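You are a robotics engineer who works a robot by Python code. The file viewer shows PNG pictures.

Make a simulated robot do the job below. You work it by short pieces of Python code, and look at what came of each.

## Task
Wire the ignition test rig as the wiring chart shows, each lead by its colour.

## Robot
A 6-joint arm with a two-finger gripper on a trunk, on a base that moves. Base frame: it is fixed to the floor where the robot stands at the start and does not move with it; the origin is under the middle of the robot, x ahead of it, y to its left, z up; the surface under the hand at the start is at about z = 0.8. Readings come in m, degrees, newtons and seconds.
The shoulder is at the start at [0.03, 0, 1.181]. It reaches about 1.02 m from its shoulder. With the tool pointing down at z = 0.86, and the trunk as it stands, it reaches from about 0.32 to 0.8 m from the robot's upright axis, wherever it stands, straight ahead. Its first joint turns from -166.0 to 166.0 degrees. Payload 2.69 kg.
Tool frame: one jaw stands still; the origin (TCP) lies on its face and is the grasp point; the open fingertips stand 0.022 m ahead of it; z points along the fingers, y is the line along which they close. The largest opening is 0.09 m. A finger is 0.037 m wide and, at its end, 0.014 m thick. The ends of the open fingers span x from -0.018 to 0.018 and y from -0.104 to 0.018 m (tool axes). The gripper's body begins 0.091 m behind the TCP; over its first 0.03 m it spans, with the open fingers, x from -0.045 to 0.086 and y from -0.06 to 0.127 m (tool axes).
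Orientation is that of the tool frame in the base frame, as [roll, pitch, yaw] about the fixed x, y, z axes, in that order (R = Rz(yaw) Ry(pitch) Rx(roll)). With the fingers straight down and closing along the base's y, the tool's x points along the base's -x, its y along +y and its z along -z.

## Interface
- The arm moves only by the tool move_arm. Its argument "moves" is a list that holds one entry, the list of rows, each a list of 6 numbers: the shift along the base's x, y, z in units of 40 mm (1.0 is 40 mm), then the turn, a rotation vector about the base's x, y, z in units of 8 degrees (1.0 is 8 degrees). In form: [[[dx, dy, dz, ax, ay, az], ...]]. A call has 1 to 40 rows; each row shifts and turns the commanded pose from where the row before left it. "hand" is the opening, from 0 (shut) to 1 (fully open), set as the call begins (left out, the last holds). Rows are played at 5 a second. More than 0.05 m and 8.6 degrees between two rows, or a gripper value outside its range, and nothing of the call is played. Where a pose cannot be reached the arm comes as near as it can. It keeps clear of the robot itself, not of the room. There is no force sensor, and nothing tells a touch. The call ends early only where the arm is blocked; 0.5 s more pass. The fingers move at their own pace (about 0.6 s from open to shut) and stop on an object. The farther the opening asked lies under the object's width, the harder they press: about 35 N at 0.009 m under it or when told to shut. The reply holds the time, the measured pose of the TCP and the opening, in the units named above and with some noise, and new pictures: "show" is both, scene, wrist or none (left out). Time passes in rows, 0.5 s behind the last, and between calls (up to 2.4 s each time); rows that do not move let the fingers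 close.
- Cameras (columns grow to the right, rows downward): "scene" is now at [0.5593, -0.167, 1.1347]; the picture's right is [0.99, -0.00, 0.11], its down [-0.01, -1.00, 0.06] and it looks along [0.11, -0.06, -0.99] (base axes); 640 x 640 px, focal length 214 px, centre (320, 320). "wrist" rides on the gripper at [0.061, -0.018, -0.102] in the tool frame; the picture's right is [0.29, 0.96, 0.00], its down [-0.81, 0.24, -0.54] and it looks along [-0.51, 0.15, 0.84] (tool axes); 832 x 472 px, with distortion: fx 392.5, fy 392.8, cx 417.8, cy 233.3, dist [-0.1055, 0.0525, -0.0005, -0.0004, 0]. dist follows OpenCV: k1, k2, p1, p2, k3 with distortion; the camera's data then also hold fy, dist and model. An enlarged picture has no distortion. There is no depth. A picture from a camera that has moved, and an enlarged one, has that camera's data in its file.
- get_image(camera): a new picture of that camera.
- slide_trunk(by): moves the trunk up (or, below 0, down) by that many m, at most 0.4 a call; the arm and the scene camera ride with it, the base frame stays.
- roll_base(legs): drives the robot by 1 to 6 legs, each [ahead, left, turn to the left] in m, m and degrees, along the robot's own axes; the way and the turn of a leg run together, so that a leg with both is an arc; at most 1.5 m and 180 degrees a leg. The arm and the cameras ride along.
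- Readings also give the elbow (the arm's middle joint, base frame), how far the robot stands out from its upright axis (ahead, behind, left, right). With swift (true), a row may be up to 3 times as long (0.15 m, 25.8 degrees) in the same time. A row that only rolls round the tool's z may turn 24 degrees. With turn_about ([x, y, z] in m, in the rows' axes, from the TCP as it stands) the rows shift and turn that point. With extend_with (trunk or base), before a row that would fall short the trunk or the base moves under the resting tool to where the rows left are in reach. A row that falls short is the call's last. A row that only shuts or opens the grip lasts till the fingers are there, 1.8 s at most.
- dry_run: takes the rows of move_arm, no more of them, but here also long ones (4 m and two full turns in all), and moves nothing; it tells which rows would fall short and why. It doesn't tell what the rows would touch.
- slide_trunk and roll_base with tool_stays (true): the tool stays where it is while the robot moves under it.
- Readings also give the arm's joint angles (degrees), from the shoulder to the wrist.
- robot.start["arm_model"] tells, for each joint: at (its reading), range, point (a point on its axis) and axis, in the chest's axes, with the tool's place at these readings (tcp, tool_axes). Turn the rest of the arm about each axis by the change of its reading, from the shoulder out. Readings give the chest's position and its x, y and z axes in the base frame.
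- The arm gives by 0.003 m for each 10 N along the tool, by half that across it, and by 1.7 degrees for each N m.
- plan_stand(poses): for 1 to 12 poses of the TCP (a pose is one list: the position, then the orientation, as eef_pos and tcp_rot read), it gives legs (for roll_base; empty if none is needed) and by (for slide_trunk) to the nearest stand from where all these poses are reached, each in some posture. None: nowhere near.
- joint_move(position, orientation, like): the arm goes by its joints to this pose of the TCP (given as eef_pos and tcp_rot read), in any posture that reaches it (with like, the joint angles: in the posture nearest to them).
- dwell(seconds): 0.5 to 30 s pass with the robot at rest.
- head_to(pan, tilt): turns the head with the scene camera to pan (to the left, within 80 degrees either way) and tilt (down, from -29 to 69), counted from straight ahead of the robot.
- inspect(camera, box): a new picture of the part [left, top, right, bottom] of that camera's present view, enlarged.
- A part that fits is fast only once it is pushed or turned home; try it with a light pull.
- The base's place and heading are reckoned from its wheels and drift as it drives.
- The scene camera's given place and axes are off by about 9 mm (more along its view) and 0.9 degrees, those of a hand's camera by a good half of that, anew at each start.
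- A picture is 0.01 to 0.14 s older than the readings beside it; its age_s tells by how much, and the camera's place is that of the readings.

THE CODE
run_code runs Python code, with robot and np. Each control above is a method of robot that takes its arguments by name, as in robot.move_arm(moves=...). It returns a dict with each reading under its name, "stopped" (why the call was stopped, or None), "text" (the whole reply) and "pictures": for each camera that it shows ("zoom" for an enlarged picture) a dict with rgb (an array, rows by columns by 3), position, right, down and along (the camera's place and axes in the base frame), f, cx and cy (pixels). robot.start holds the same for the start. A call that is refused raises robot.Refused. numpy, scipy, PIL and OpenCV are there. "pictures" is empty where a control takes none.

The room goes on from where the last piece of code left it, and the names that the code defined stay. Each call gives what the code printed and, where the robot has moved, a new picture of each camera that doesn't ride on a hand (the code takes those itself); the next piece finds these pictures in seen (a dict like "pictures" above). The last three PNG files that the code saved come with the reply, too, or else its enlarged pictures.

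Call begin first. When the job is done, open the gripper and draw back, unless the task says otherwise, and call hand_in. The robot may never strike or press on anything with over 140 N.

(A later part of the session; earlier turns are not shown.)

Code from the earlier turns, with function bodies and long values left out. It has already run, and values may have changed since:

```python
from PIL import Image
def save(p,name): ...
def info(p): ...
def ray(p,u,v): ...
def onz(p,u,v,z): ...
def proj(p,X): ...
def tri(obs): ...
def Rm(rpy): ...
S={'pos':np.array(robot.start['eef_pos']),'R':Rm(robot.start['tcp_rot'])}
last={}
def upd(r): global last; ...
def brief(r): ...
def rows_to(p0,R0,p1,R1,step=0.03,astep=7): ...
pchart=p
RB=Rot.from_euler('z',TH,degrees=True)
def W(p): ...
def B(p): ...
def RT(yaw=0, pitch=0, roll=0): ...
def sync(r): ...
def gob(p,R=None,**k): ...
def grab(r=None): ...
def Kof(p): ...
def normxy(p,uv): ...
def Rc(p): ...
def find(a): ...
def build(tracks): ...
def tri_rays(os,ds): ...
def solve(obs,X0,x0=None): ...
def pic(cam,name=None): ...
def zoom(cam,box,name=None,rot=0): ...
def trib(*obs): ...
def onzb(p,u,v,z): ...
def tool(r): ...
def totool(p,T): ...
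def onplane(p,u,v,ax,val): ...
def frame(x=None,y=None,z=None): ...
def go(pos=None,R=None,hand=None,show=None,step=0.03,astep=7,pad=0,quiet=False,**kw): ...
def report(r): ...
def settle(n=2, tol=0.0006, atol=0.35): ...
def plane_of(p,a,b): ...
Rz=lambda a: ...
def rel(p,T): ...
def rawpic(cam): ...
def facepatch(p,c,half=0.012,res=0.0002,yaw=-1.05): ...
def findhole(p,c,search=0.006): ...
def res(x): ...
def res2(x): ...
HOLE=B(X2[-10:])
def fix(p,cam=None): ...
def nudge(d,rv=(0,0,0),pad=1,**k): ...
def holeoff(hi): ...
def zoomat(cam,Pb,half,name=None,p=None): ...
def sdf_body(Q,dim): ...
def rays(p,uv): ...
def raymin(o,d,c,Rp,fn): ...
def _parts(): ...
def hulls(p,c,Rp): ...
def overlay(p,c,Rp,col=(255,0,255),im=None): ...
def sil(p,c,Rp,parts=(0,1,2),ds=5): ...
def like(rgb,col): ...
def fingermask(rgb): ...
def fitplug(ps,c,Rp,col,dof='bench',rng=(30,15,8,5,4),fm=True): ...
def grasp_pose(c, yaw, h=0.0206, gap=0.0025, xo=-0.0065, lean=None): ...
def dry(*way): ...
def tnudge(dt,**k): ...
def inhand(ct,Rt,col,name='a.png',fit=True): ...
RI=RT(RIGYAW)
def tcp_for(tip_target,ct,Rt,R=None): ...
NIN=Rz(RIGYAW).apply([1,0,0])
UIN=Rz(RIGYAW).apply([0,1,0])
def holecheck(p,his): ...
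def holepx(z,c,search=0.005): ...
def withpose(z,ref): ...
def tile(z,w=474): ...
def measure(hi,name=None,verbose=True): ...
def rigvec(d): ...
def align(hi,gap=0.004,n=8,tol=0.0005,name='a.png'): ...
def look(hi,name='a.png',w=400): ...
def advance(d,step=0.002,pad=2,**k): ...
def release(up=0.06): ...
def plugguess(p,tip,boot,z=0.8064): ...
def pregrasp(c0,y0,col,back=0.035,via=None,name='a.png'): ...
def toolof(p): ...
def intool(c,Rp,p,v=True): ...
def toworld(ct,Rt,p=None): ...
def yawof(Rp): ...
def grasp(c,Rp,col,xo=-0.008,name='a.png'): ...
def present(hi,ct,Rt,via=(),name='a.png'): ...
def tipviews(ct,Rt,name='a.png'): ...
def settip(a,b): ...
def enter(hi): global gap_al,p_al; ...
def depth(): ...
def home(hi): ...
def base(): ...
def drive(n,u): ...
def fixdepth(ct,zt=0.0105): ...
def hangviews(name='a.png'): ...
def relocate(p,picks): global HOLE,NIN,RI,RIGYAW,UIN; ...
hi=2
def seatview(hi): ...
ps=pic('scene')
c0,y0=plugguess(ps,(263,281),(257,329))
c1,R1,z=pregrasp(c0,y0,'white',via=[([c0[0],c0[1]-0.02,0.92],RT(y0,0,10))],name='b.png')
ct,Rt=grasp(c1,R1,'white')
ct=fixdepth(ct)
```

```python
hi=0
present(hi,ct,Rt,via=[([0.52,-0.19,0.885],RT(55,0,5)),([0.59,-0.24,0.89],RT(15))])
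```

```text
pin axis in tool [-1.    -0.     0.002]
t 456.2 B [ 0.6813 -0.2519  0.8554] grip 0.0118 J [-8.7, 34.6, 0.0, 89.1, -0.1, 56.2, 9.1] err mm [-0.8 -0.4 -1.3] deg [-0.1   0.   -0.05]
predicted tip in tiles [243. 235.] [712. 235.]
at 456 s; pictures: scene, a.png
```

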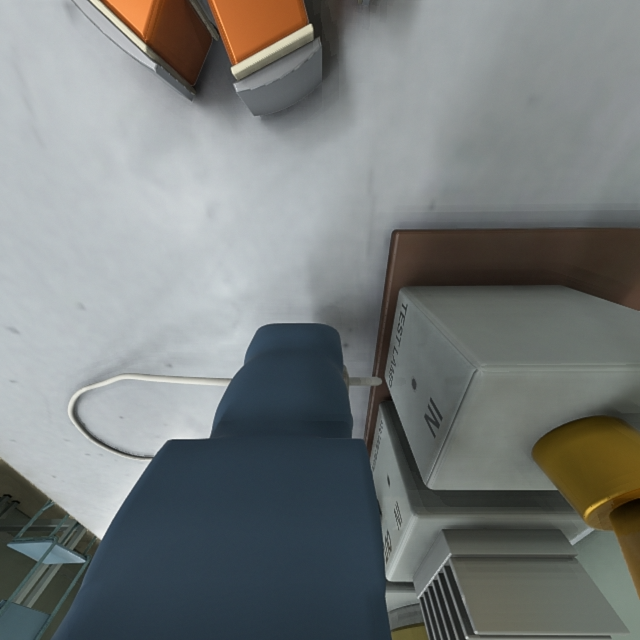

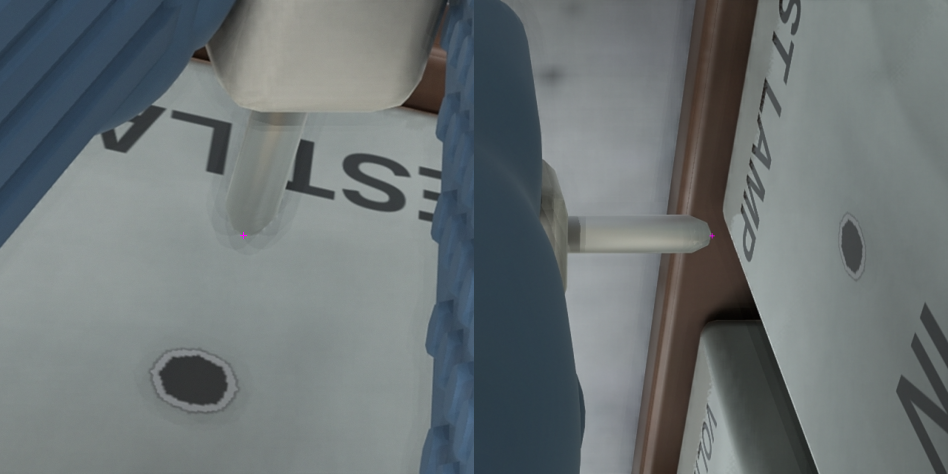

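```python
settip((247,227),(709,234)); enter(hi)
```

```text
tip in tool [-34.3  -7.8  10.8] miss [0.0001, 0.0001]
hole-tip mm (gap,u,z) [13.09 -0.49  1.24] miss [0.0001, 0.0001] dia 4.5 4.5 contrast 0.41 0.56
hole-tip mm (gap,u,z) [ 3.94  0.27 -0.23] miss [0.0001, 0.0001] dia 4.5 4.5 contrast 0.47 0.69
t 458.5 B [ 0.698  -0.2517  0.8569] grip 0.0118 J [-8.4, 36.5, 0.0, 85.3, -0.2, 58.0, 9.0] err mm [ 0.4  0.5 -1.1] deg [-0.1   0.   -0.15]
advance [ 7.3  1.  -0.4]
at 459 s; pictures: scene, a.png
```

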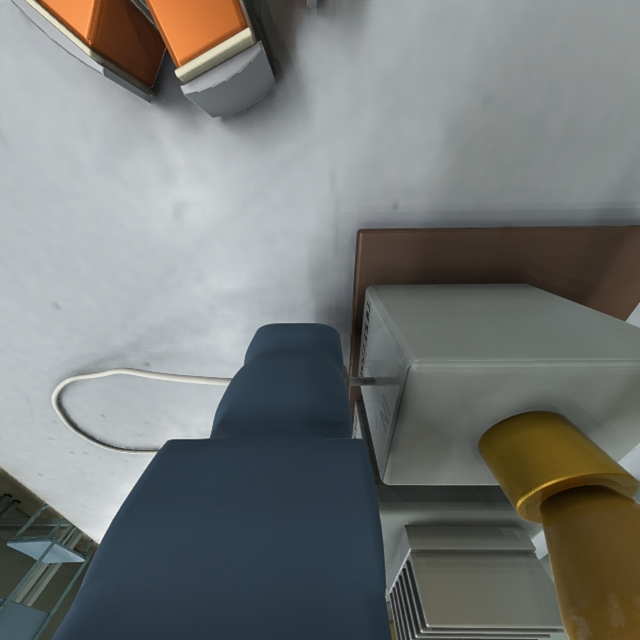

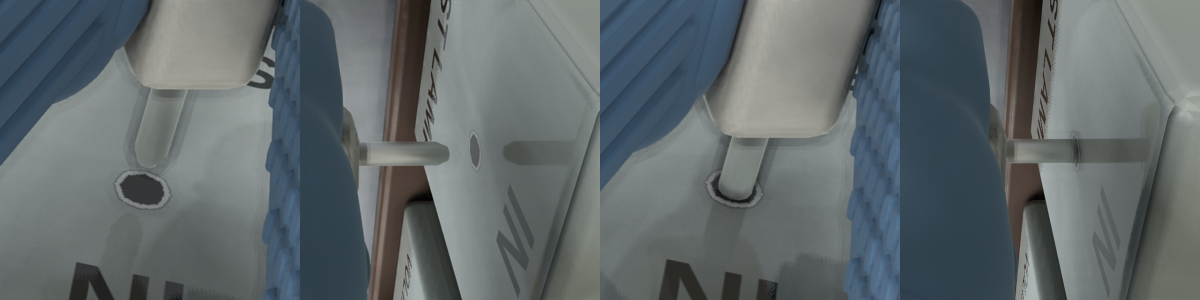

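```python
def finish(hi):
    if home(hi) and depth()>12.3:
        i0=np.array(Image.open('a.png'))
        release(); gob(B(S['pos'])+[0,0,0.065],quiet=True)
        z=seatview(hi); Image.fromarray(np.hstack([i0,tile(z,350)])).save('a.png'); return True
if finish(hi):
    gob([0.58,-0.47,1.03],RT(),pad=1)
```

```text
depth 8.7
depth 14.4
depth 14.5
depth relaxed 14.3
t 463.1 B [ 0.709  -0.2526  0.8568] grip 0.0118 J [-8.3, 38.0, 0.0, 82.6, -0.2, 59.3, 8.9] err mm [-0.4 -0.2 -1.2] deg [-0.2   0.1  -0.05]
t 468.3 B [ 0.6852 -0.2485  0.9179] grip 0.0181 J [-8.9, 31.6, 0.0, 84.1, -0.2, 64.2, 9.4] err mm [-0.3  1.5 -0.1] deg [-0.2   0.1   0.05]
t 474.5 B [ 0.5791 -0.4691  1.0293] grip 0.0181 J [14.7, 13.9, 0.0, 93.6, 0.2, 72.2, -15.3] err mm [-0.9  0.9 -0.7] deg [-0.  -0.1 -0.1]
at 474 s; pictures: scene, a.png
```

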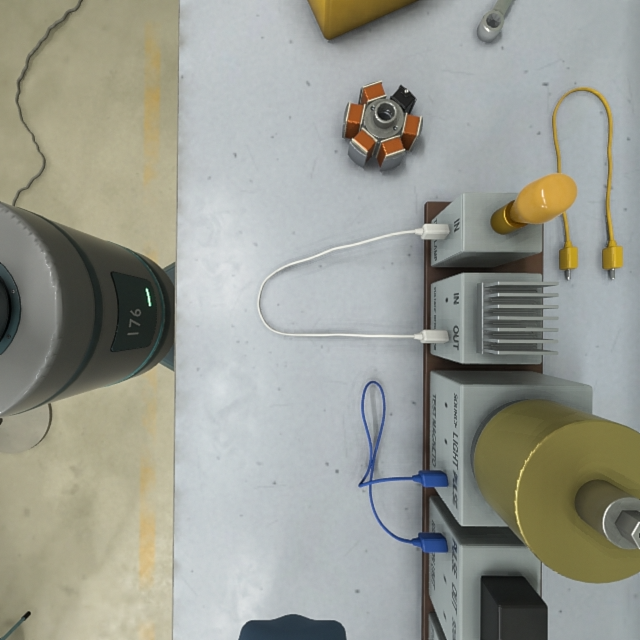

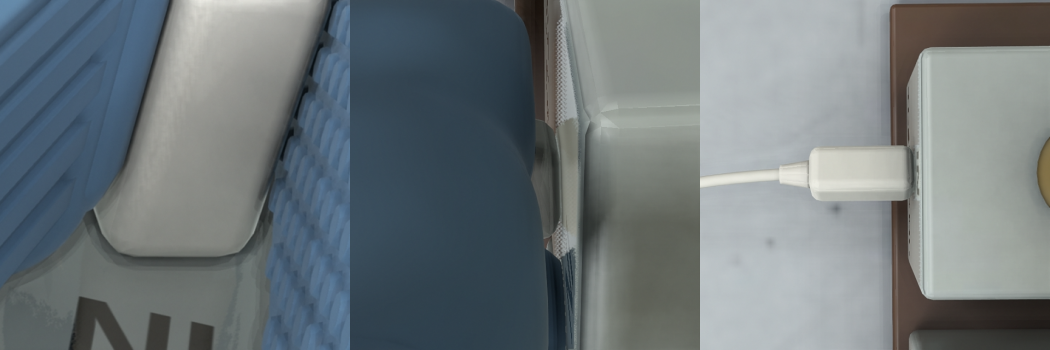

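```python
gob([0.58,-0.33,1.08],RT(),quiet=True)
r=drive(0.105,-0.27)
upd(robot.head_to(pan=-55,tilt=0)); q1=pic('scene')
gob([0.84,-0.27,1.02],RT(),pad=1)
q2=pic('scene')
Image.fromarray(np.hstack([q1['rgb'],q2['rgb']])).save('a.png')
upd(robot.head_to(pan=0,tilt=0))
```

```text
base (array([ 0.1004, -0.2692]), -0.40000000000000036) None
t 481.2 B [ 0.8409 -0.2698  1.0191] grip 0.0181 J [-0.2, 48.1, 0.0, 38.8, 0.0, 92.7, -0.3] err mm [ 0.9  0.2 -0.9] deg [ 0.  -0.1  0.2]
at 483 s; pictures: scene, a.png
```

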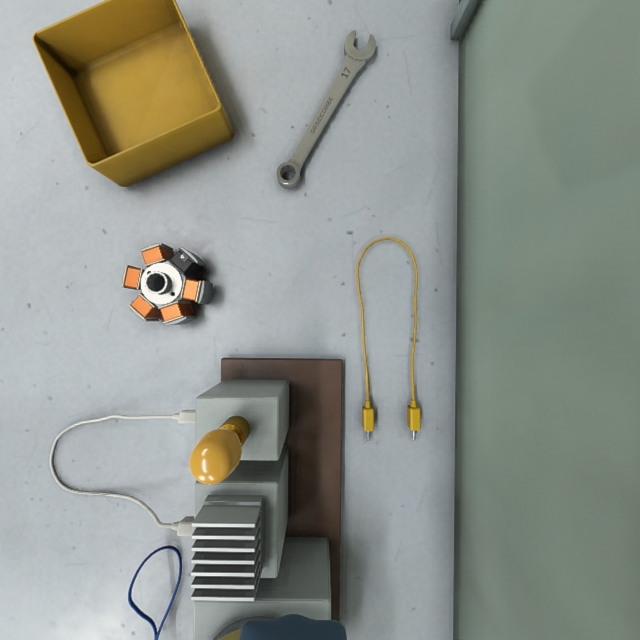

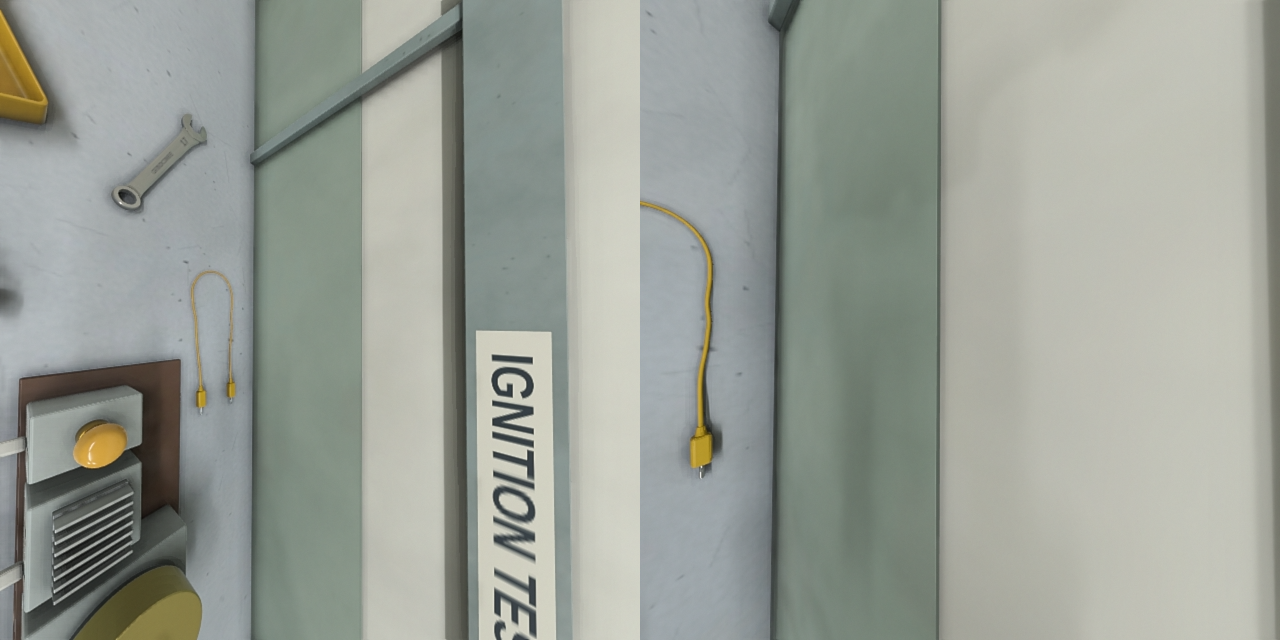

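```python
def lineu(p1,a1,b1,p2,a2,b2,u):
    n1,d1=plane_of(p1,a1,b1);n2,d2=plane_of(p2,a2,b2);e=W([0,1,0])
    return B(np.linalg.solve(np.array([n1,n2,e]),[d1,d2,u])).round(4)
print('paint',lineu(q1,(362,100),(362,600),q2,(299,100),(297,600),-0.28))
print('edge',onzb(q2,136,400,0.802),onzb(q1,253,400,0.802))
print('sign low edge on plane n=1.0', [B(onplane(dict(q1),464,320,2,zz)).round(3) for zz in (1.25,1.3)])
ps=pic('scene')
c0,y0=plugguess(ps,(368,441),(368,399));print(c0,y0)
c0b,y0b=plugguess(ps,(414,441),(414,399));print(c0b,y0b)
P,Rg=grasp_pose(c0,y0);Rb=RB.inv()*Rg
for q in [(0,0.127,-0.091),(0,-0.06,-0.091),(0,-0.06,-0.121),(0,0.115,-0.06),(0,-0.04,0.0)]: print(q,(P+Rb.apply(q)).round(3))
```

```text
paint [ 1.0216 -0.28    1.0529]
edge [ 1.0209 -0.2502  0.802 ] [ 1.0189 -0.3165  0.802 ]
sign low edge on plane n=1.0 [array([-2.063, -0.144,  1.25 ]), array([-4.26 , -0.141,  1.3  ])]
len 0.0519
[ 0.9077 -0.2793  0.8064] -90.33118578841547
len 0.0518
[ 0.9644 -0.2795  0.8064] -90.33182512893693
(0, 0.127, -0.091) [ 1.008 -0.273  0.945]
(0, -0.06, -0.091) [ 0.829 -0.272  0.89 ]
(0, -0.06, -0.121) [ 0.821 -0.272  0.919]
(0, 0.115, -0.06) [ 1.006 -0.273  0.912]
(0, -0.04, 0.0) [ 0.875 -0.273  0.809]
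at 483 s; pictures: none, as the robot has not moved
```

```python
print('plate edge',onzb(ps,343,420,0.808))
LEAN=19
upd(robot.head_to(pan=-15,tilt=28))
c1,R1,z=pregrasp(c0,y0,'yellow',via=[([0.82,-0.27,1.02],RT(-45,0,5)),([0.85,-0.27,1.0],RT(-90,0,19)),([0.885,-0.272,0.91],RT(-90,0,19))],name='b.png')
```

```text
plate edge [ 0.8767 -0.2812  0.808 ]
t 490.6 B [ 0.9013 -0.2743  0.8532] grip 0.0181 J [0.0, 47.9, 0.0, 66.9, -0.1, 45.9, 89.8] err mm [-0.4 -1.6 -0.5] deg [-0.2  -0.1   0.13]
fit [ 0.9064 -0.2784  0.8064] rpy [  0.    0.  -89.5] n [108] med px 0.05
at 491 s; pictures: scene, b.png
```

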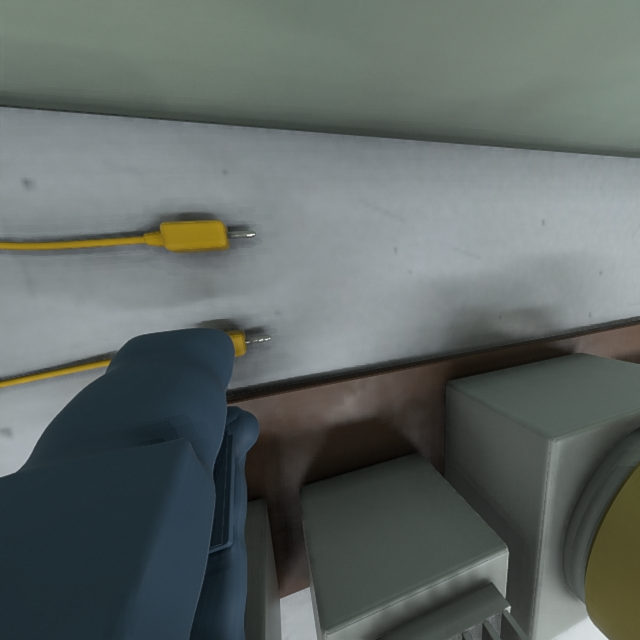

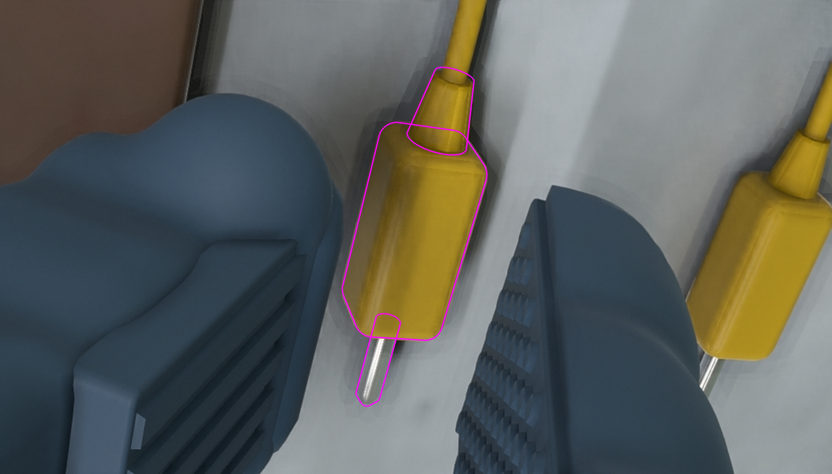

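```python
def grasp2(c,Rp,col,xo=-0.0085,name='a.png'):
    go(hand=0.19,pad=4)
    P,Rg=grasp_pose(c,yawof(Rp),h=0.0245,gap=0.0015,xo=xo); zt_=B(Rg.apply([0,0,1]))
    gob(P-zt_*0.010,Rg,pad=3,step=0.008,quiet=True)
    for k in range(4):
        z=zoomat('wrist',c,75); c,Rp=fitplug([z],c,Rp,col,rng=(20,10,5,4)); ct,Rt=intool(c,Rp,z)
        e=ct-[xo,-0.009,0.0265]
        if abs(e[0])<0.0015 and abs(e[1])<0.0007: break
        tnudge(e,pad=3)
    tnudge([0,0,0.005],pad=0); tnudge([0,0,ct[2]-0.005-0.0165],pad=3)
    z=zoomat('wrist',c,75); c,Rp=fitplug([z],c,Rp,col,rng=(20,10,5,4)); ct,Rt=intool(c,Rp,z); i0=overlay(z,c,Rp)
    e=ct-[xo,-0.008,0.0122]; r=tnudge(np.clip(e,-0.005,0.005),pad=2); report(r)
    r=nudge([0,0,0],hand=0.0,pad=3); report(r)
    z=zoomat('wrist',c,75); c,Rp=fitplug([z],c,Rp,col,rng=(20,10,5,4)); ct,Rt=intool(c,Rp,z); i1=overlay(z,c,Rp)
    r=go(S['pos']+[0,0,0.03],step=0.008,pad=2)
    c,Rp=toworld(ct,Rt); z=zoomat('wrist',c,75); zs=zoomat('scene',c+Rp.apply([0.016,0,0]),54)
    Image.fromarray(np.hstack([i0[:474,220:620],i1[:474,220:620],overlay(z,c,Rp)[:474,220:620],tile(dict(rgb=overlay(zs,c,Rp)))])).save(name)
    return ct,Rt
ct,Rt=grasp2(c1,R1,'yellow')
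```

```text
t 491.8 B [ 0.9016 -0.2741  0.8531] grip 0.017 J [0.0, 48.0, 0.0, 66.7, -0.1, 46.1, 89.9] err mm [-0.1 -1.4 -0.6] deg [-0.1   0.    0.03]
fit [ 0.9068 -0.2795  0.8064] rpy [  0.    0.  -89.7] n [107] med px 0.02
   in tool: centre mm [-8.  -8.6 25.4] axis [-1.     0.001  0.005] TCPz 0.8332
fit [ 0.9063 -0.2781  0.8064] rpy [  0.    0.  -89.7] n [111] med px 0.44
   in tool: centre mm [-8.4 -8.7 15.3] axis [-1.     0.002  0.005] TCPz 0.8236
t 495.3 B [ 0.9092 -0.2695  0.8242] grip 0.016 J [-0.2, 51.1, 0.0, 65.4, 0.1, 44.5, 89.5] err mm [-0.1  0.3  1.8] deg [-0.1   0.2  -0.15]
t 496.7 B [ 0.9091 -0.2702  0.8228] grip 0.0112 J [-0.2, 51.2, 0.0, 65.3, 0.1, 44.5, 89.5] err mm [-0.2 -0.4  0.4] deg [-0.1   0.2  -0.15]
fit [ 0.9084 -0.2809  0.8064] rpy [  0.    0.  -89.5] n [75] med px 0.01
   in tool: centre mm [-10.3  -7.7  15.7] axis [-1.     0.005  0.006] TCPz 0.8237
t 498.0 B [ 0.9102 -0.2696  0.8518] grip 0.0112 J [-0.3, 49.6, 0.0, 63.7, 0.1, 47.8, 89.5] err mm [ 0.9  0.2 -0.6] deg [-0.1   0.3  -0.15]
at 498 s; pictures: scene, a.png
```

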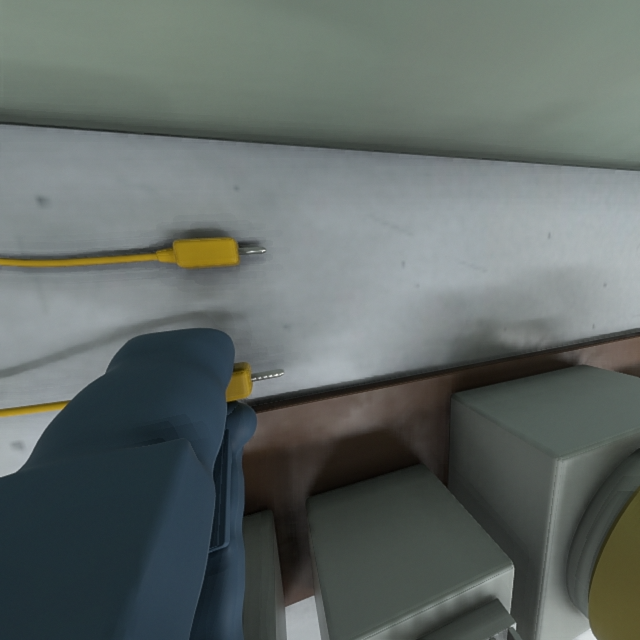

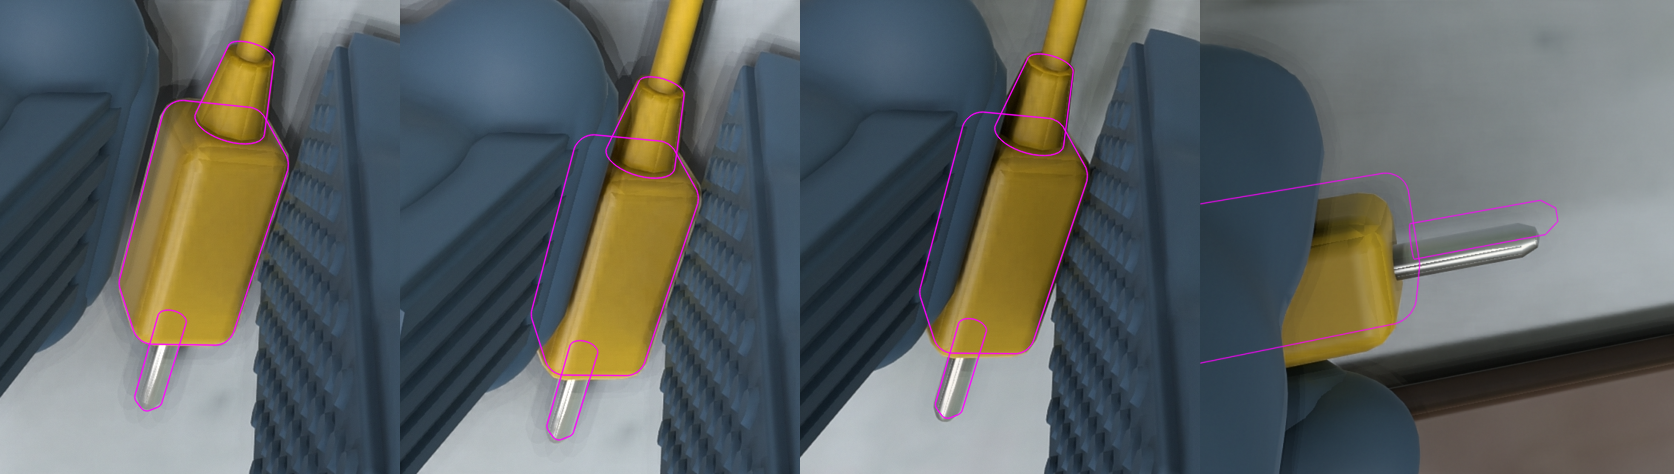

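```python
c,Rp=toworld(ct,Rt); za_=zoomat('wrist',c,60)
for i in range(3):
    r=upd(robot.dwell(seconds=5)); print(r['grip_width'])
zb_=zoomat('wrist',c,60)
Image.fromarray(np.hstack([tile(za_,350),tile(zb_,350)])).save('a.png')
```

```text
0.0112
0.0112
0.0112
at 513 s; pictures: scene, a.png
```

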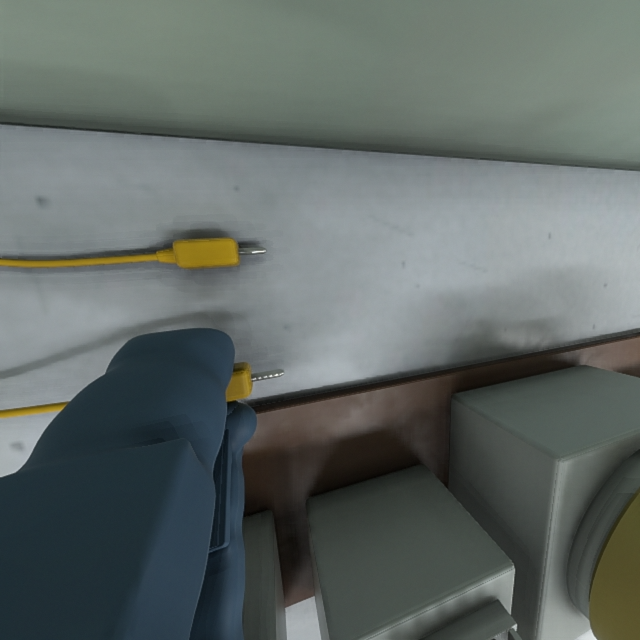

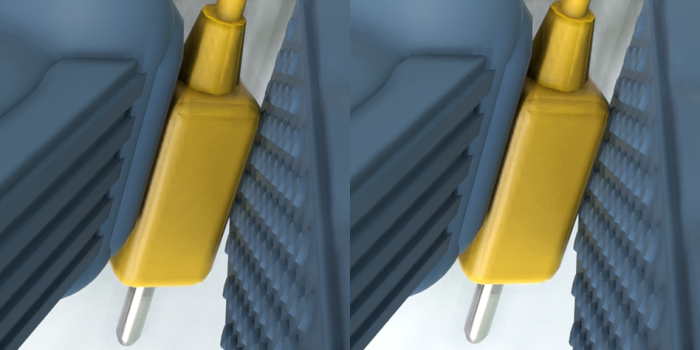

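```python
print(trib((q1,476,331),(pchart,454,249)),trib((q1,551,332),(pchart,481,245)))
zt_=B(S['R'].apply([0,0,1]))
gob(B(S['pos'])-zt_*0.06,step=0.012,quiet=True)
upd(robot.head_to(pan=10,tilt=8))
way=[([0.875,-0.19,1.06],RT(-90,0,19))]
if dry(*way): gob(*way[0],step=0.012)
```

```text
(array([ 1.006 , -0.1594,  1.1901]), [0.0006, 0.0006]) (array([ 1.0126, -0.1598,  1.2461]), [0.0013, 0.0013])
t 519.2 B [ 0.8748 -0.1903  1.0601] grip 0.0112 J [-7.2, 39.7, 0.0, 50.0, -2.5, 71.6, 97.5] err mm [-0.2 -0.3  0.1] deg [-0.2  0.2 -0.2]
at 519 s; pictures: scene
```

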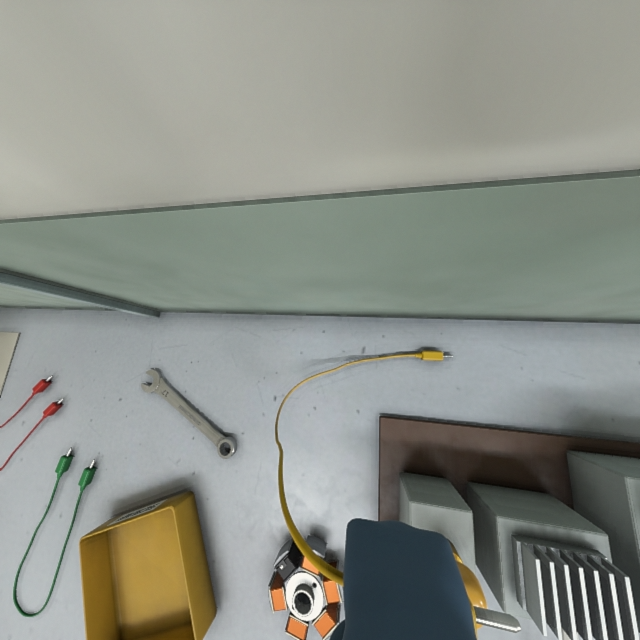

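```python
r=robot.slide_trunk(by=0.2); sync(r)
r=robot.slide_trunk(by=0.08); sync(r)
r=robot.slide_trunk(by=0.10); sync(r); report(r)
upd(robot.dwell(seconds=1.5)); s1=pic('scene')
gob([0.72,-0.17,1.44],RT(-60,0,5),step=0.012,astep=3,quiet=True)
gob([0.545,-0.15,1.42],RT(0),step=0.012,astep=3,pad=5)
save(s1,'a.png')
```

```text
t 525.8 B [ 0.8757 -0.1902  1.4399] grip 0.0112 J [-7.2, 39.5, 0.0, 50.0, -2.5, 71.8, 97.4] err mm [0. 0. 0.] deg [0. 0. 0.]
t 536.9 B [ 0.5427 -0.1487  1.4194] grip 0.0112 J [-16.7, 2.2, 0.0, 106.4, 0.0, 71.5, 15.9] err mm [-2.3  1.3 -0.6] deg [-0.   0.2  0.4]
at 537 s; pictures: scene, a.png
```

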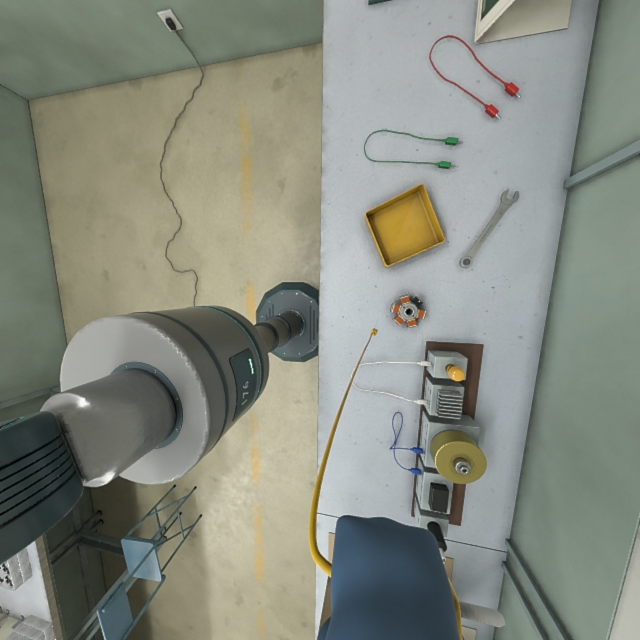

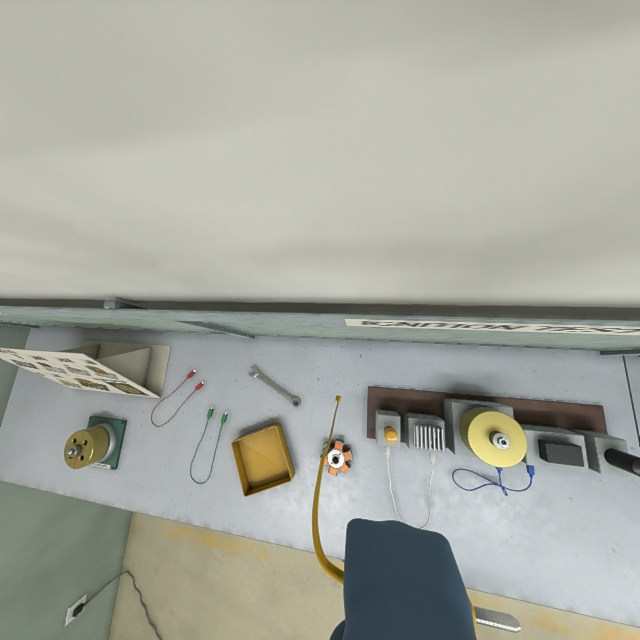

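```python
upd(robot.head_to(pan=0,tilt=10))
r=drive(0.055,-0.36)
r=robot.slide_trunk(by=-0.085); sync(r)
gob([0.525,-0.14,1.335],RT(0),step=0.012,pad=6,quiet=True)
gob([0.525,-0.15,1.295],step=0.008,quiet=True)
gob([0.535,-0.23,1.22],step=0.012,quiet=True)
gob([0.56,-0.33,1.06],step=0.015)
r=robot.slide_trunk(by=-0.29,tool_stays=True); sync(r); report(r)
gob([0.60,-0.40,0.93],RT(0),step=0.015,pad=3)
ps=pic('scene')
```

```text
base (array([ 0.0582, -0.3584]), -0.5999999999999996) None
t 557.4 B [ 0.5593 -0.3306  1.0594] grip 0.0112 J [-3.6, 28.5, 0.0, 118.3, 0.3, 32.9, 3.1] err mm [-0.7 -0.6 -0.6] deg [ 0.3 -0.1 -0.1]
t 562.2 B [ 0.5595 -0.3305  1.0597] grip 0.0112 J [-3.6, 8.0, 0.0, 97.3, 0.2, 74.4, 3.4] err mm [0. 0. 0.] deg [0. 0. 0.]
t 565.1 B [ 0.5989 -0.4009  0.9308] grip 0.0112 J [4.3, 19.1, 0.0, 102.8, -0.3, 57.9, -4.4] err mm [-1.1 -0.9  0.8] deg [-0.4  0.  -0.1]
at 565 s; pictures: scene
```

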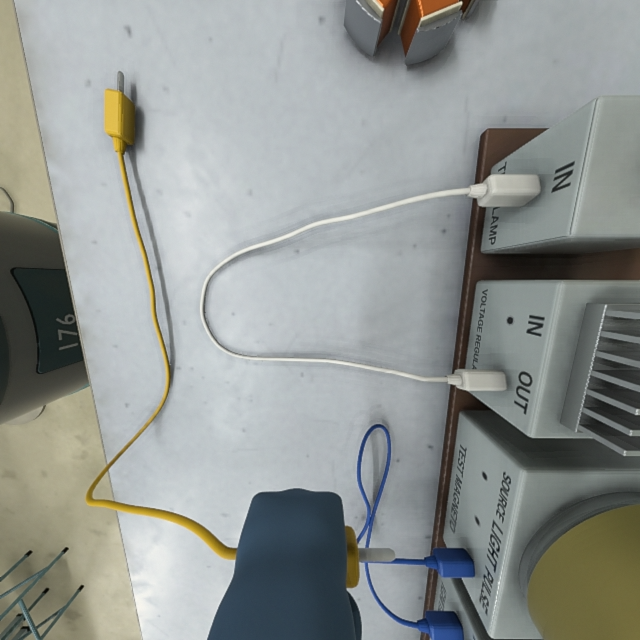

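```python
def present(hi,ct,Rt,via=(),name='a.png'):
    a=Rt.apply([1,0,0]); print('pin axis in tool',a.round(3))
    way=list(via)+[(tcp_for(HOLE[hi]-NIN*0.016+[0,0,0.055],ct,Rt,RI),RI),(tcp_for(HOLE[hi]-NIN*0.012,ct,Rt,RI),RI)]
    if not dry(*way): raise RuntimeError('reach')
    for Pw,Rw in way[:-1]: gob(Pw,Rw,step=0.015,astep=5,quiet=True)
    upd(robot.head_to(pan=0,tilt=28))
    gob(*way[-1],step=0.01,pad=4)
    return tipviews(ct,Rt,name)
relocate(ps,{1:(510,320),3:(484,476),4:(477,521)})
ct=fixdepth(ct,0.013)
hi=4
present(hi,ct,Rt)
```

```text
shift [-0.0036  0.0067  0.0157] max px 0.06 [('s', 1), ('s', 3), ('s', 4)]
pin axis in tool [-1.     0.005  0.006]
t 570.9 B [ 0.6765 -0.4816  0.8584] grip 0.0112 J [11.4, 34.8, 0.0, 89.1, -0.2, 56.1, -11.0] err mm [-1.2 -0.5 -1.2] deg [-0.1   0.1   0.24]
predicted tip in tiles [242. 231.] [711. 237.]
at 571 s; pictures: scene, a.png
```

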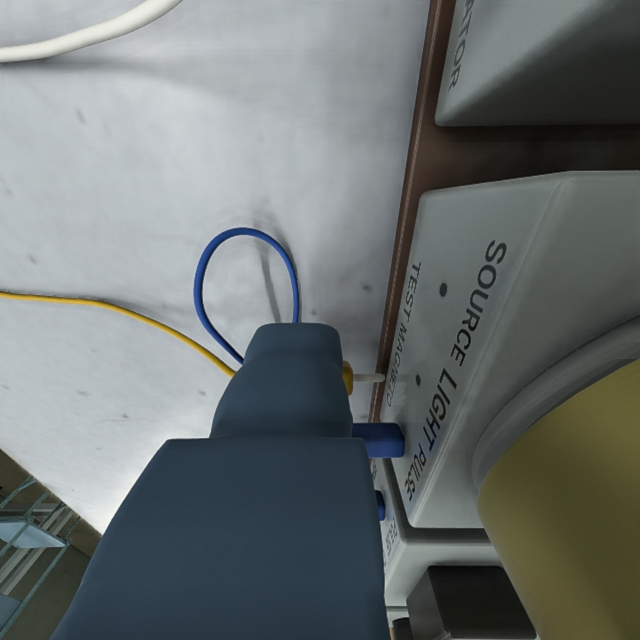

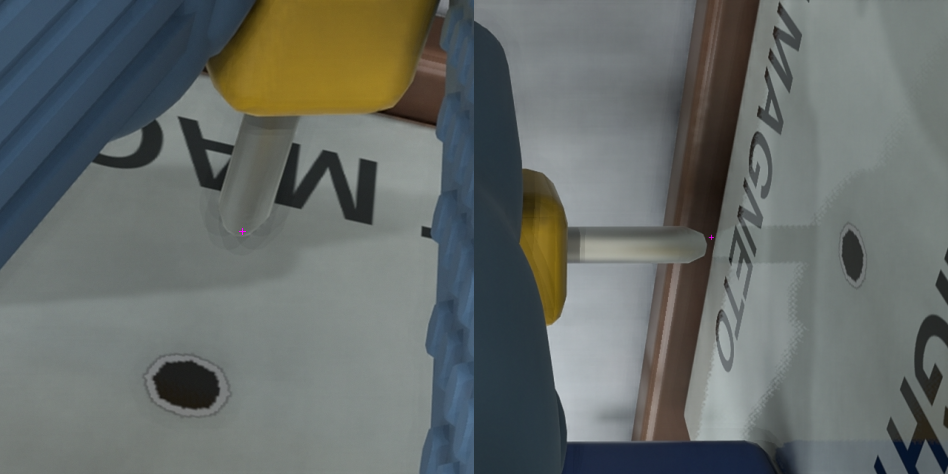

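```python
settip((241,228),(705,245)); enter(hi)
```

```text
tip in tool [-35.8  -8.   12.4] miss [0.0001, 0.0001]
hole-tip mm (gap,u,z) [13.82 -0.47  1.01] miss [0.0, 0.0] dia 4.5 4.5 contrast 0.24 0.39
hole-tip mm (gap,u,z) [ 5.02  0.3  -0.65] miss [0.0, 0.0] dia 4.5 4.4 contrast 0.28 0.5
hole-tip mm (gap,u,z) [ 4.74  0.47 -0.34] miss [0.0, 0.0] dia 4.5 4.4 contrast 0.28 0.51
hole-tip mm (gap,u,z) [ 4.32 -0.16  0.12] miss [0.0, 0.0] dia 4.5 4.4 contrast 0.28 0.52
t 574.9 B [ 0.6925 -0.4803  0.859 ] grip 0.0112 J [11.1, 36.8, 0.0, 85.2, -0.2, 57.9, -10.7] err mm [-2.   0.9 -0.8] deg [-0.1   0.    0.24]
advance [ 7.5 -0.3 -0.5]
at 575 s; pictures: scene, a.png
```

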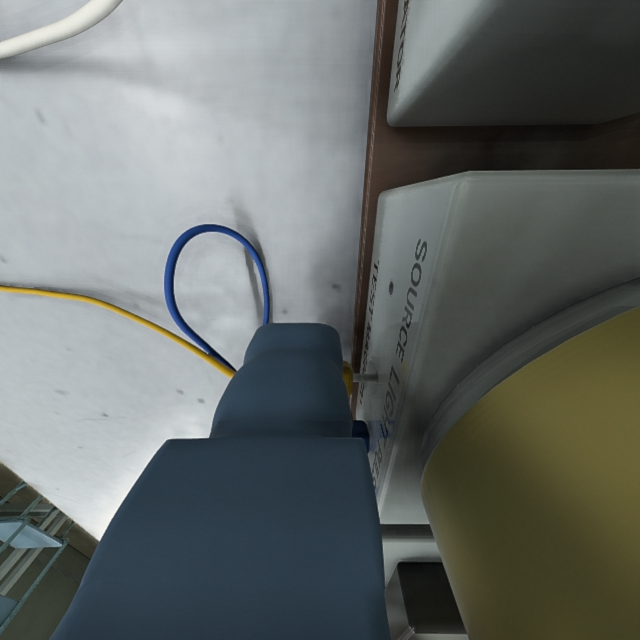

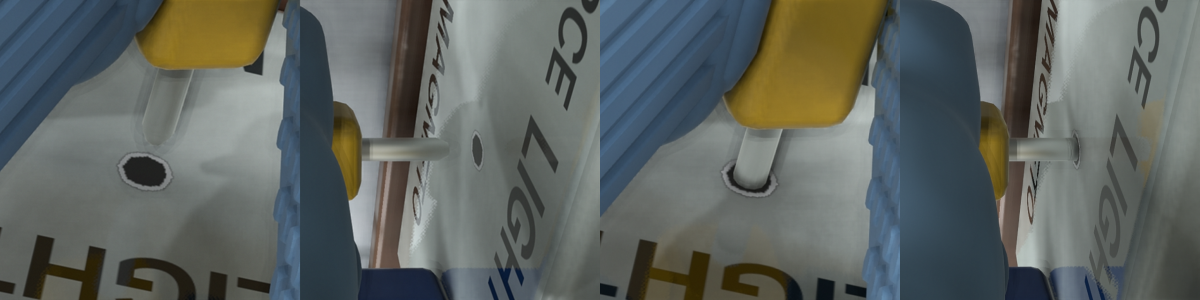

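```python
def release(up=0.06):
    go(hand=0.185,pad=3,quiet=True)
    nudge(UIN*0.002-NIN*0.002,pad=1)
    go(S['pos']+W(np.array([0,0,0.02])-NIN*0.001),step=0.007,quiet=True)
    go(S['pos']+W(np.array([0,0,up-0.02])-NIN*0.02),step=0.015,pad=1,quiet=True)
if finish(hi):
    gob([0.56,-0.42,1.0],RT(),pad=1); ps=pic('scene')
```

```text
depth 10.6
depth 14.6
depth 14.6
depth relaxed 14.5
t 579.9 B [ 0.7037 -0.4819  0.8592] grip 0.0112 J [10.9, 38.4, 0.0, 82.4, -0.2, 59.2, -10.3] err mm [-2.5 -0.5 -0.6] deg [-0.1   0.2   0.04]
t 590.7 B [ 0.5607 -0.421   0.9997] grip 0.0158 J [7.0, 10.8, 0.0, 103.1, -0.3, 66.1, -7.3] err mm [ 0.7 -1.  -0.3] deg [-0.3  0.3  0.1]
at 591 s; pictures: scene, a.png
```

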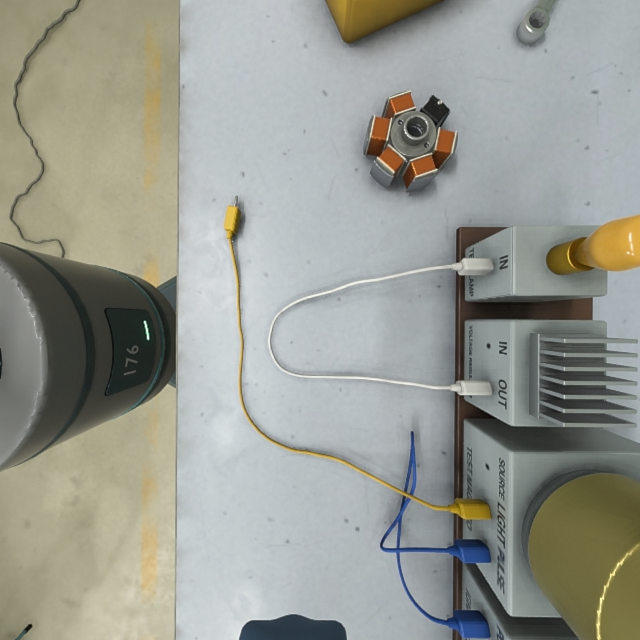

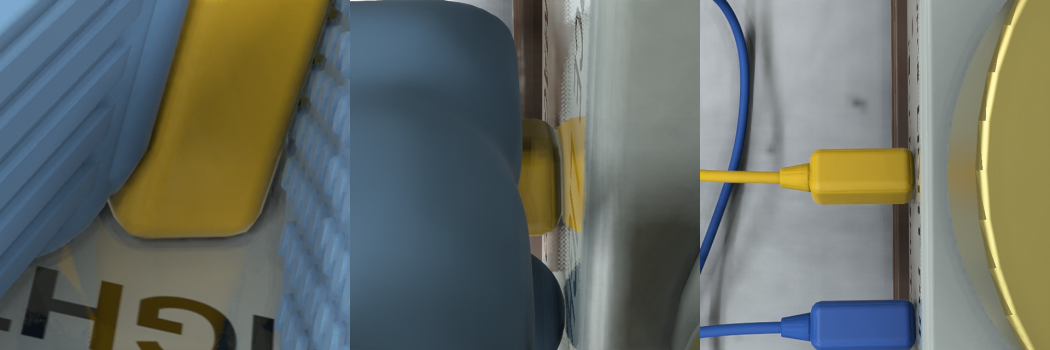

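```python
LEAN=17
c0,y0=plugguess(ps,(236,196),(229,239));print(c0,y0)
upd(robot.head_to(pan=-22,tilt=25))
c1,R1,z=pregrasp(c0,y0,'yellow',via=[([c0[0]+0.01,c0[1]-0.03,0.93],RT(y0,0,10))],name='b.png')
```

```text
len 0.0497
[ 0.4685 -0.1936  0.8064] 80.1588682403656
t 597.2 B [ 0.4707 -0.202   0.8529] grip 0.0191 J [-18.4, 21.3, 0.0, 115.4, 8.9, 58.5, -67.8] err mm [-1.1 -1.3 -1.2] deg [-0.23 -0.16  0.14]
fit [ 0.4702 -0.1937  0.8064] rpy [ 0.   0.  79.2] n [94] med px 0.04
at 597 s; pictures: scene, b.png
```

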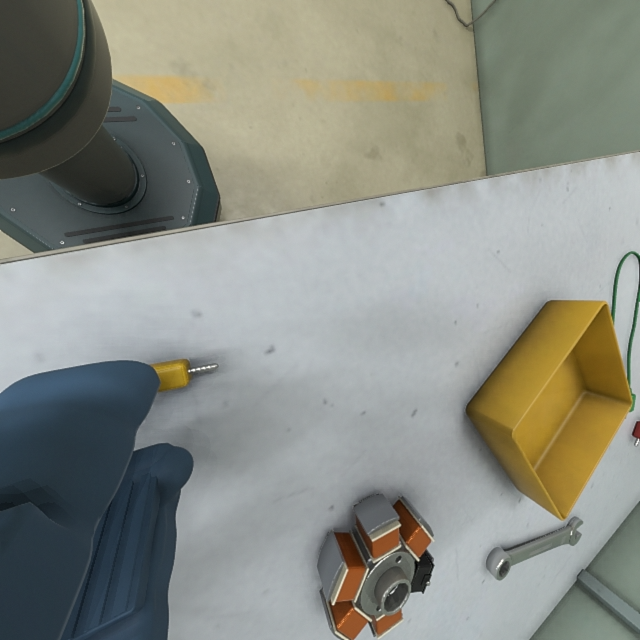

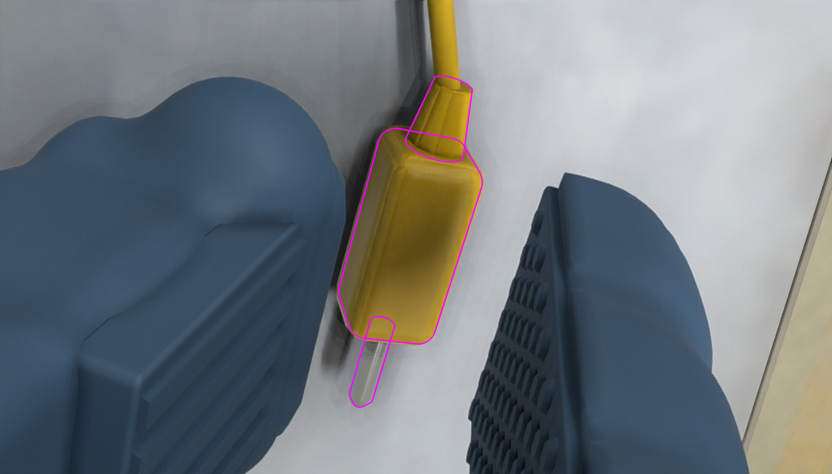

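```python
ct,Rt=grasp(c1,R1,'yellow',xo=-0.0085,name='b.png'); ct=fixdepth(ct)
if 0.011<last['grip_width']<0.0128:
    hi=1
    present(hi,ct,Rt,via=[([0.50,-0.22,0.885],RT(55,0,5)),([0.59,-0.29,0.90],RT(15))])
```

```text
fit [ 0.4709 -0.1918  0.8064] rpy [ 0.   0.  78.9] n [120] med px 0.48
   in tool: centre mm [-9.1 -8.8 25.3] axis [-1.    -0.002 -0.006] TCPz 0.8332
fit [ 0.4703 -0.1933  0.8064] rpy [ 0.  0. 79.] n [98] med px 0.05
   in tool: centre mm [-9.2 -9.4 17.2] axis [-1.     0.001 -0.004] TCPz 0.8257
fit [ 0.4722 -0.1932  0.8064] rpy [ 0.   0.  84.3] n [88] med px 0.42
   in tool: centre mm [-7.4 -9.3 13.2] axis [-0.996  0.089  0.023] TCPz 0.8217
t 602.3 B [ 0.4654 -0.2008  0.8232] grip 0.0153 J [-18.6, 23.7, 0.0, 117.6, 9.6, 54.0, -67.7] err mm [-0.  -0.   0.7] deg [-0.51 -0.    0.02]
t 603.5 B [ 0.4655 -0.2008  0.8229] grip 0.0118 J [-18.4, 23.7, 0.0, 117.6, 9.9, 53.9, -68.1] err mm [0.1 0.  0.4] deg [-0.12 -0.08 -0.19]
fit [ 0.4703 -0.1931  0.8064] rpy [ 0.   0.  79.1] n [81] med px 0.53
   in tool: centre mm [-8.6 -7.9 14.5] axis [-1.     0.002  0.001] TCPz 0.8226
t 604.8 B [ 0.4659 -0.2005  0.8512] grip 0.0118 J [-18.4, 20.8, 0.0, 116.4, 9.4, 58.0, -67.2] err mm [ 0.5  0.3 -1.3] deg [-0.18  0.14  0.01]
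pin axis in tool [-1.     0.002  0.001]
t 613.8 B [ 0.6827 -0.3273  0.8553] grip 0.0118 J [-3.5, 34.2, 0.0, 90.6, -0.3, 55.1, 4.1] err mm [-0.  -1.5 -1.4] deg [-0.3   0.    0.24]
predicted tip in tiles [240. 235.] [712. 239.]
at 614 s; pictures: scene, b.png, a.png
```

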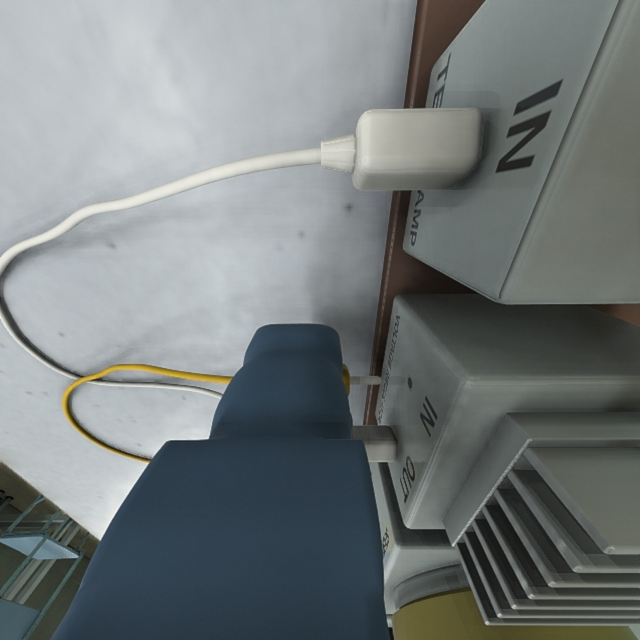

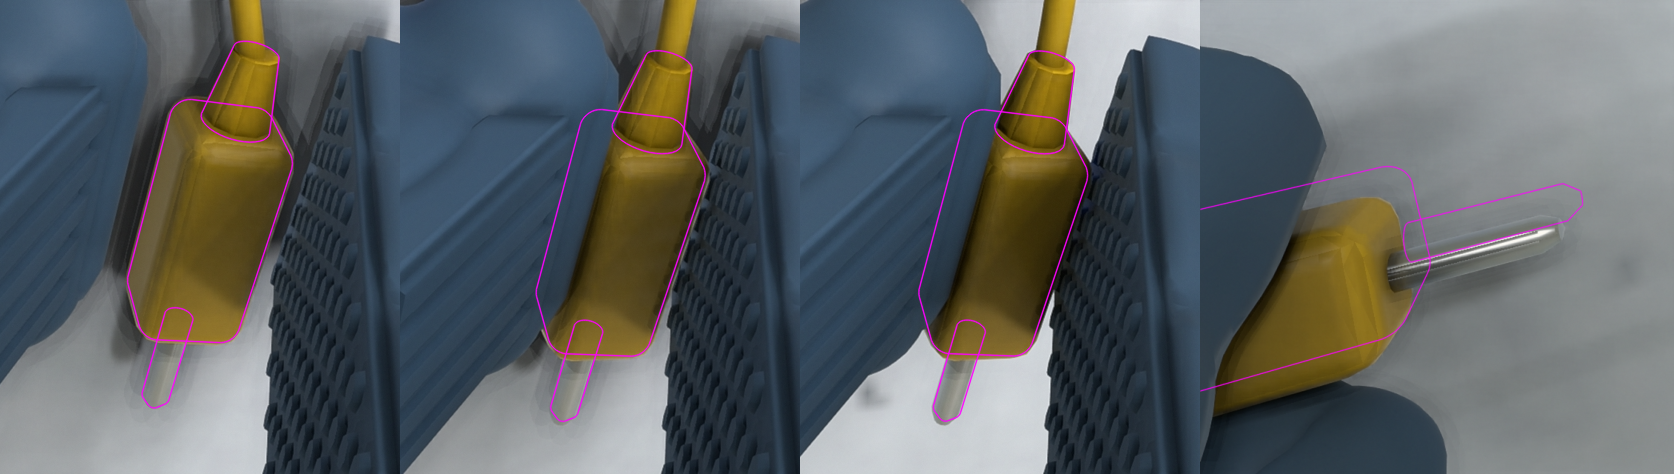

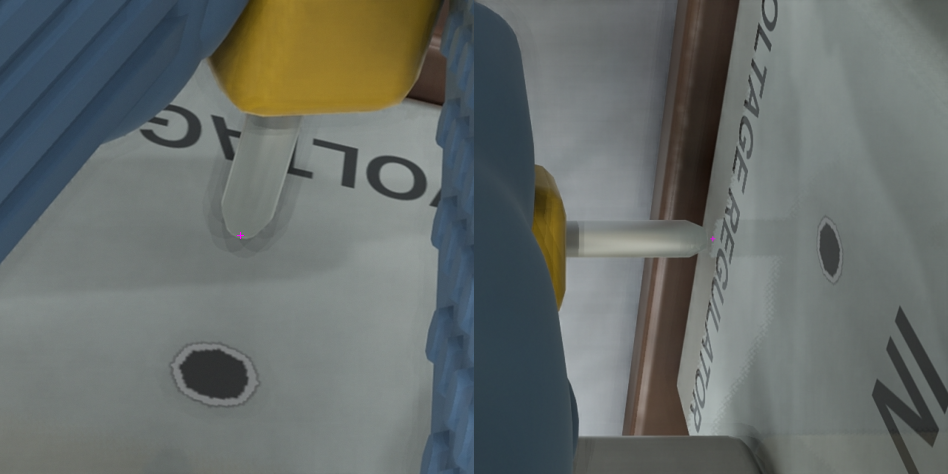

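```python
settip((243,231),(708,239)); enter(hi)
```

```text
tip in tool [-33.7  -8.1  10.4] miss [0.0, 0.0]
hole-tip mm (gap,u,z) [10.59  0.77  2.31] miss [0.0, 0.0] dia 4.5 4.5 contrast 0.41 0.54
hole-tip mm (gap,u,z) [ 4.    0.55 -0.06] miss [0.0001, 0.0001] dia 4.5 4.5 contrast 0.46 0.63
hole-tip mm (gap,u,z) [ 4.05 -0.64  0.32] miss [0.0001, 0.0001] dia 4.4 4.5 contrast 0.46 0.63
hole-tip mm (gap,u,z) [ 4.09  0.22 -0.39] miss [0.0001, 0.0001] dia 4.5 4.5 contrast 0.45 0.62
t 617.8 B [ 0.6958 -0.3258  0.8581] grip 0.0118 J [-3.5, 35.7, 0.0, 87.4, -0.3, 56.7, 4.0] err mm [-0.1 -0.5 -1.1] deg [-0.3   0.1   0.34]
advance [ 5.9  0.5 -1.7]
at 618 s; pictures: scene, a.png
```

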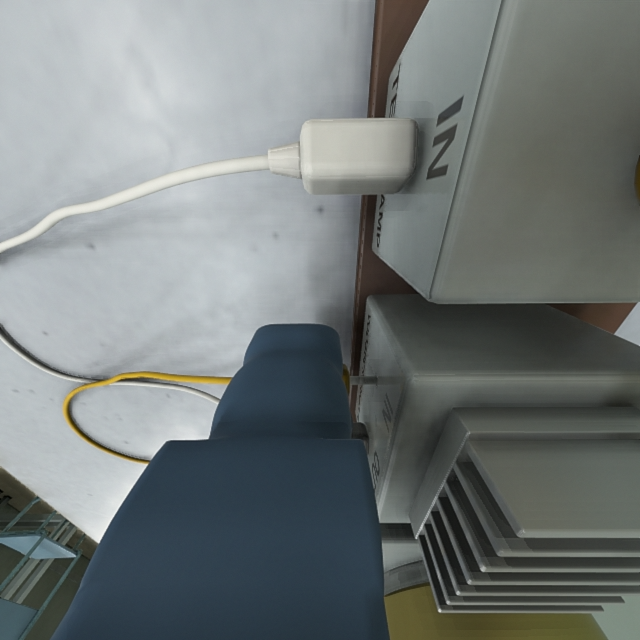

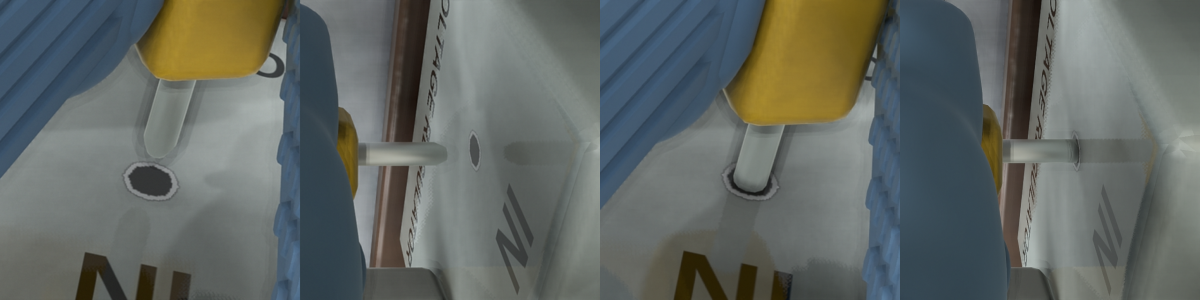

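```python
if finish(hi):
    gob([0.58,-0.53,1.05],RT(),pad=1); ps=pic('scene')
```

```text
depth 7.9
depth 12.6
depth 12.7
depth relaxed 12.6
t 622.8 B [ 0.7066 -0.326   0.8591] grip 0.0118 J [-3.5, 37.4, 0.0, 84.4, -0.4, 58.3, 4.1] err mm [-1.2 -0.5 -0.1] deg [-0.3   0.1   0.04]
t 634.5 B [ 0.5825 -0.5302  1.0493] grip 0.0164 J [18.7, 15.5, 0.0, 88.8, -0.1, 75.8, -19.3] err mm [ 2.5 -0.2 -0.7] deg [0.1 0.3 0.2]
at 634 s; pictures: scene, a.png
```

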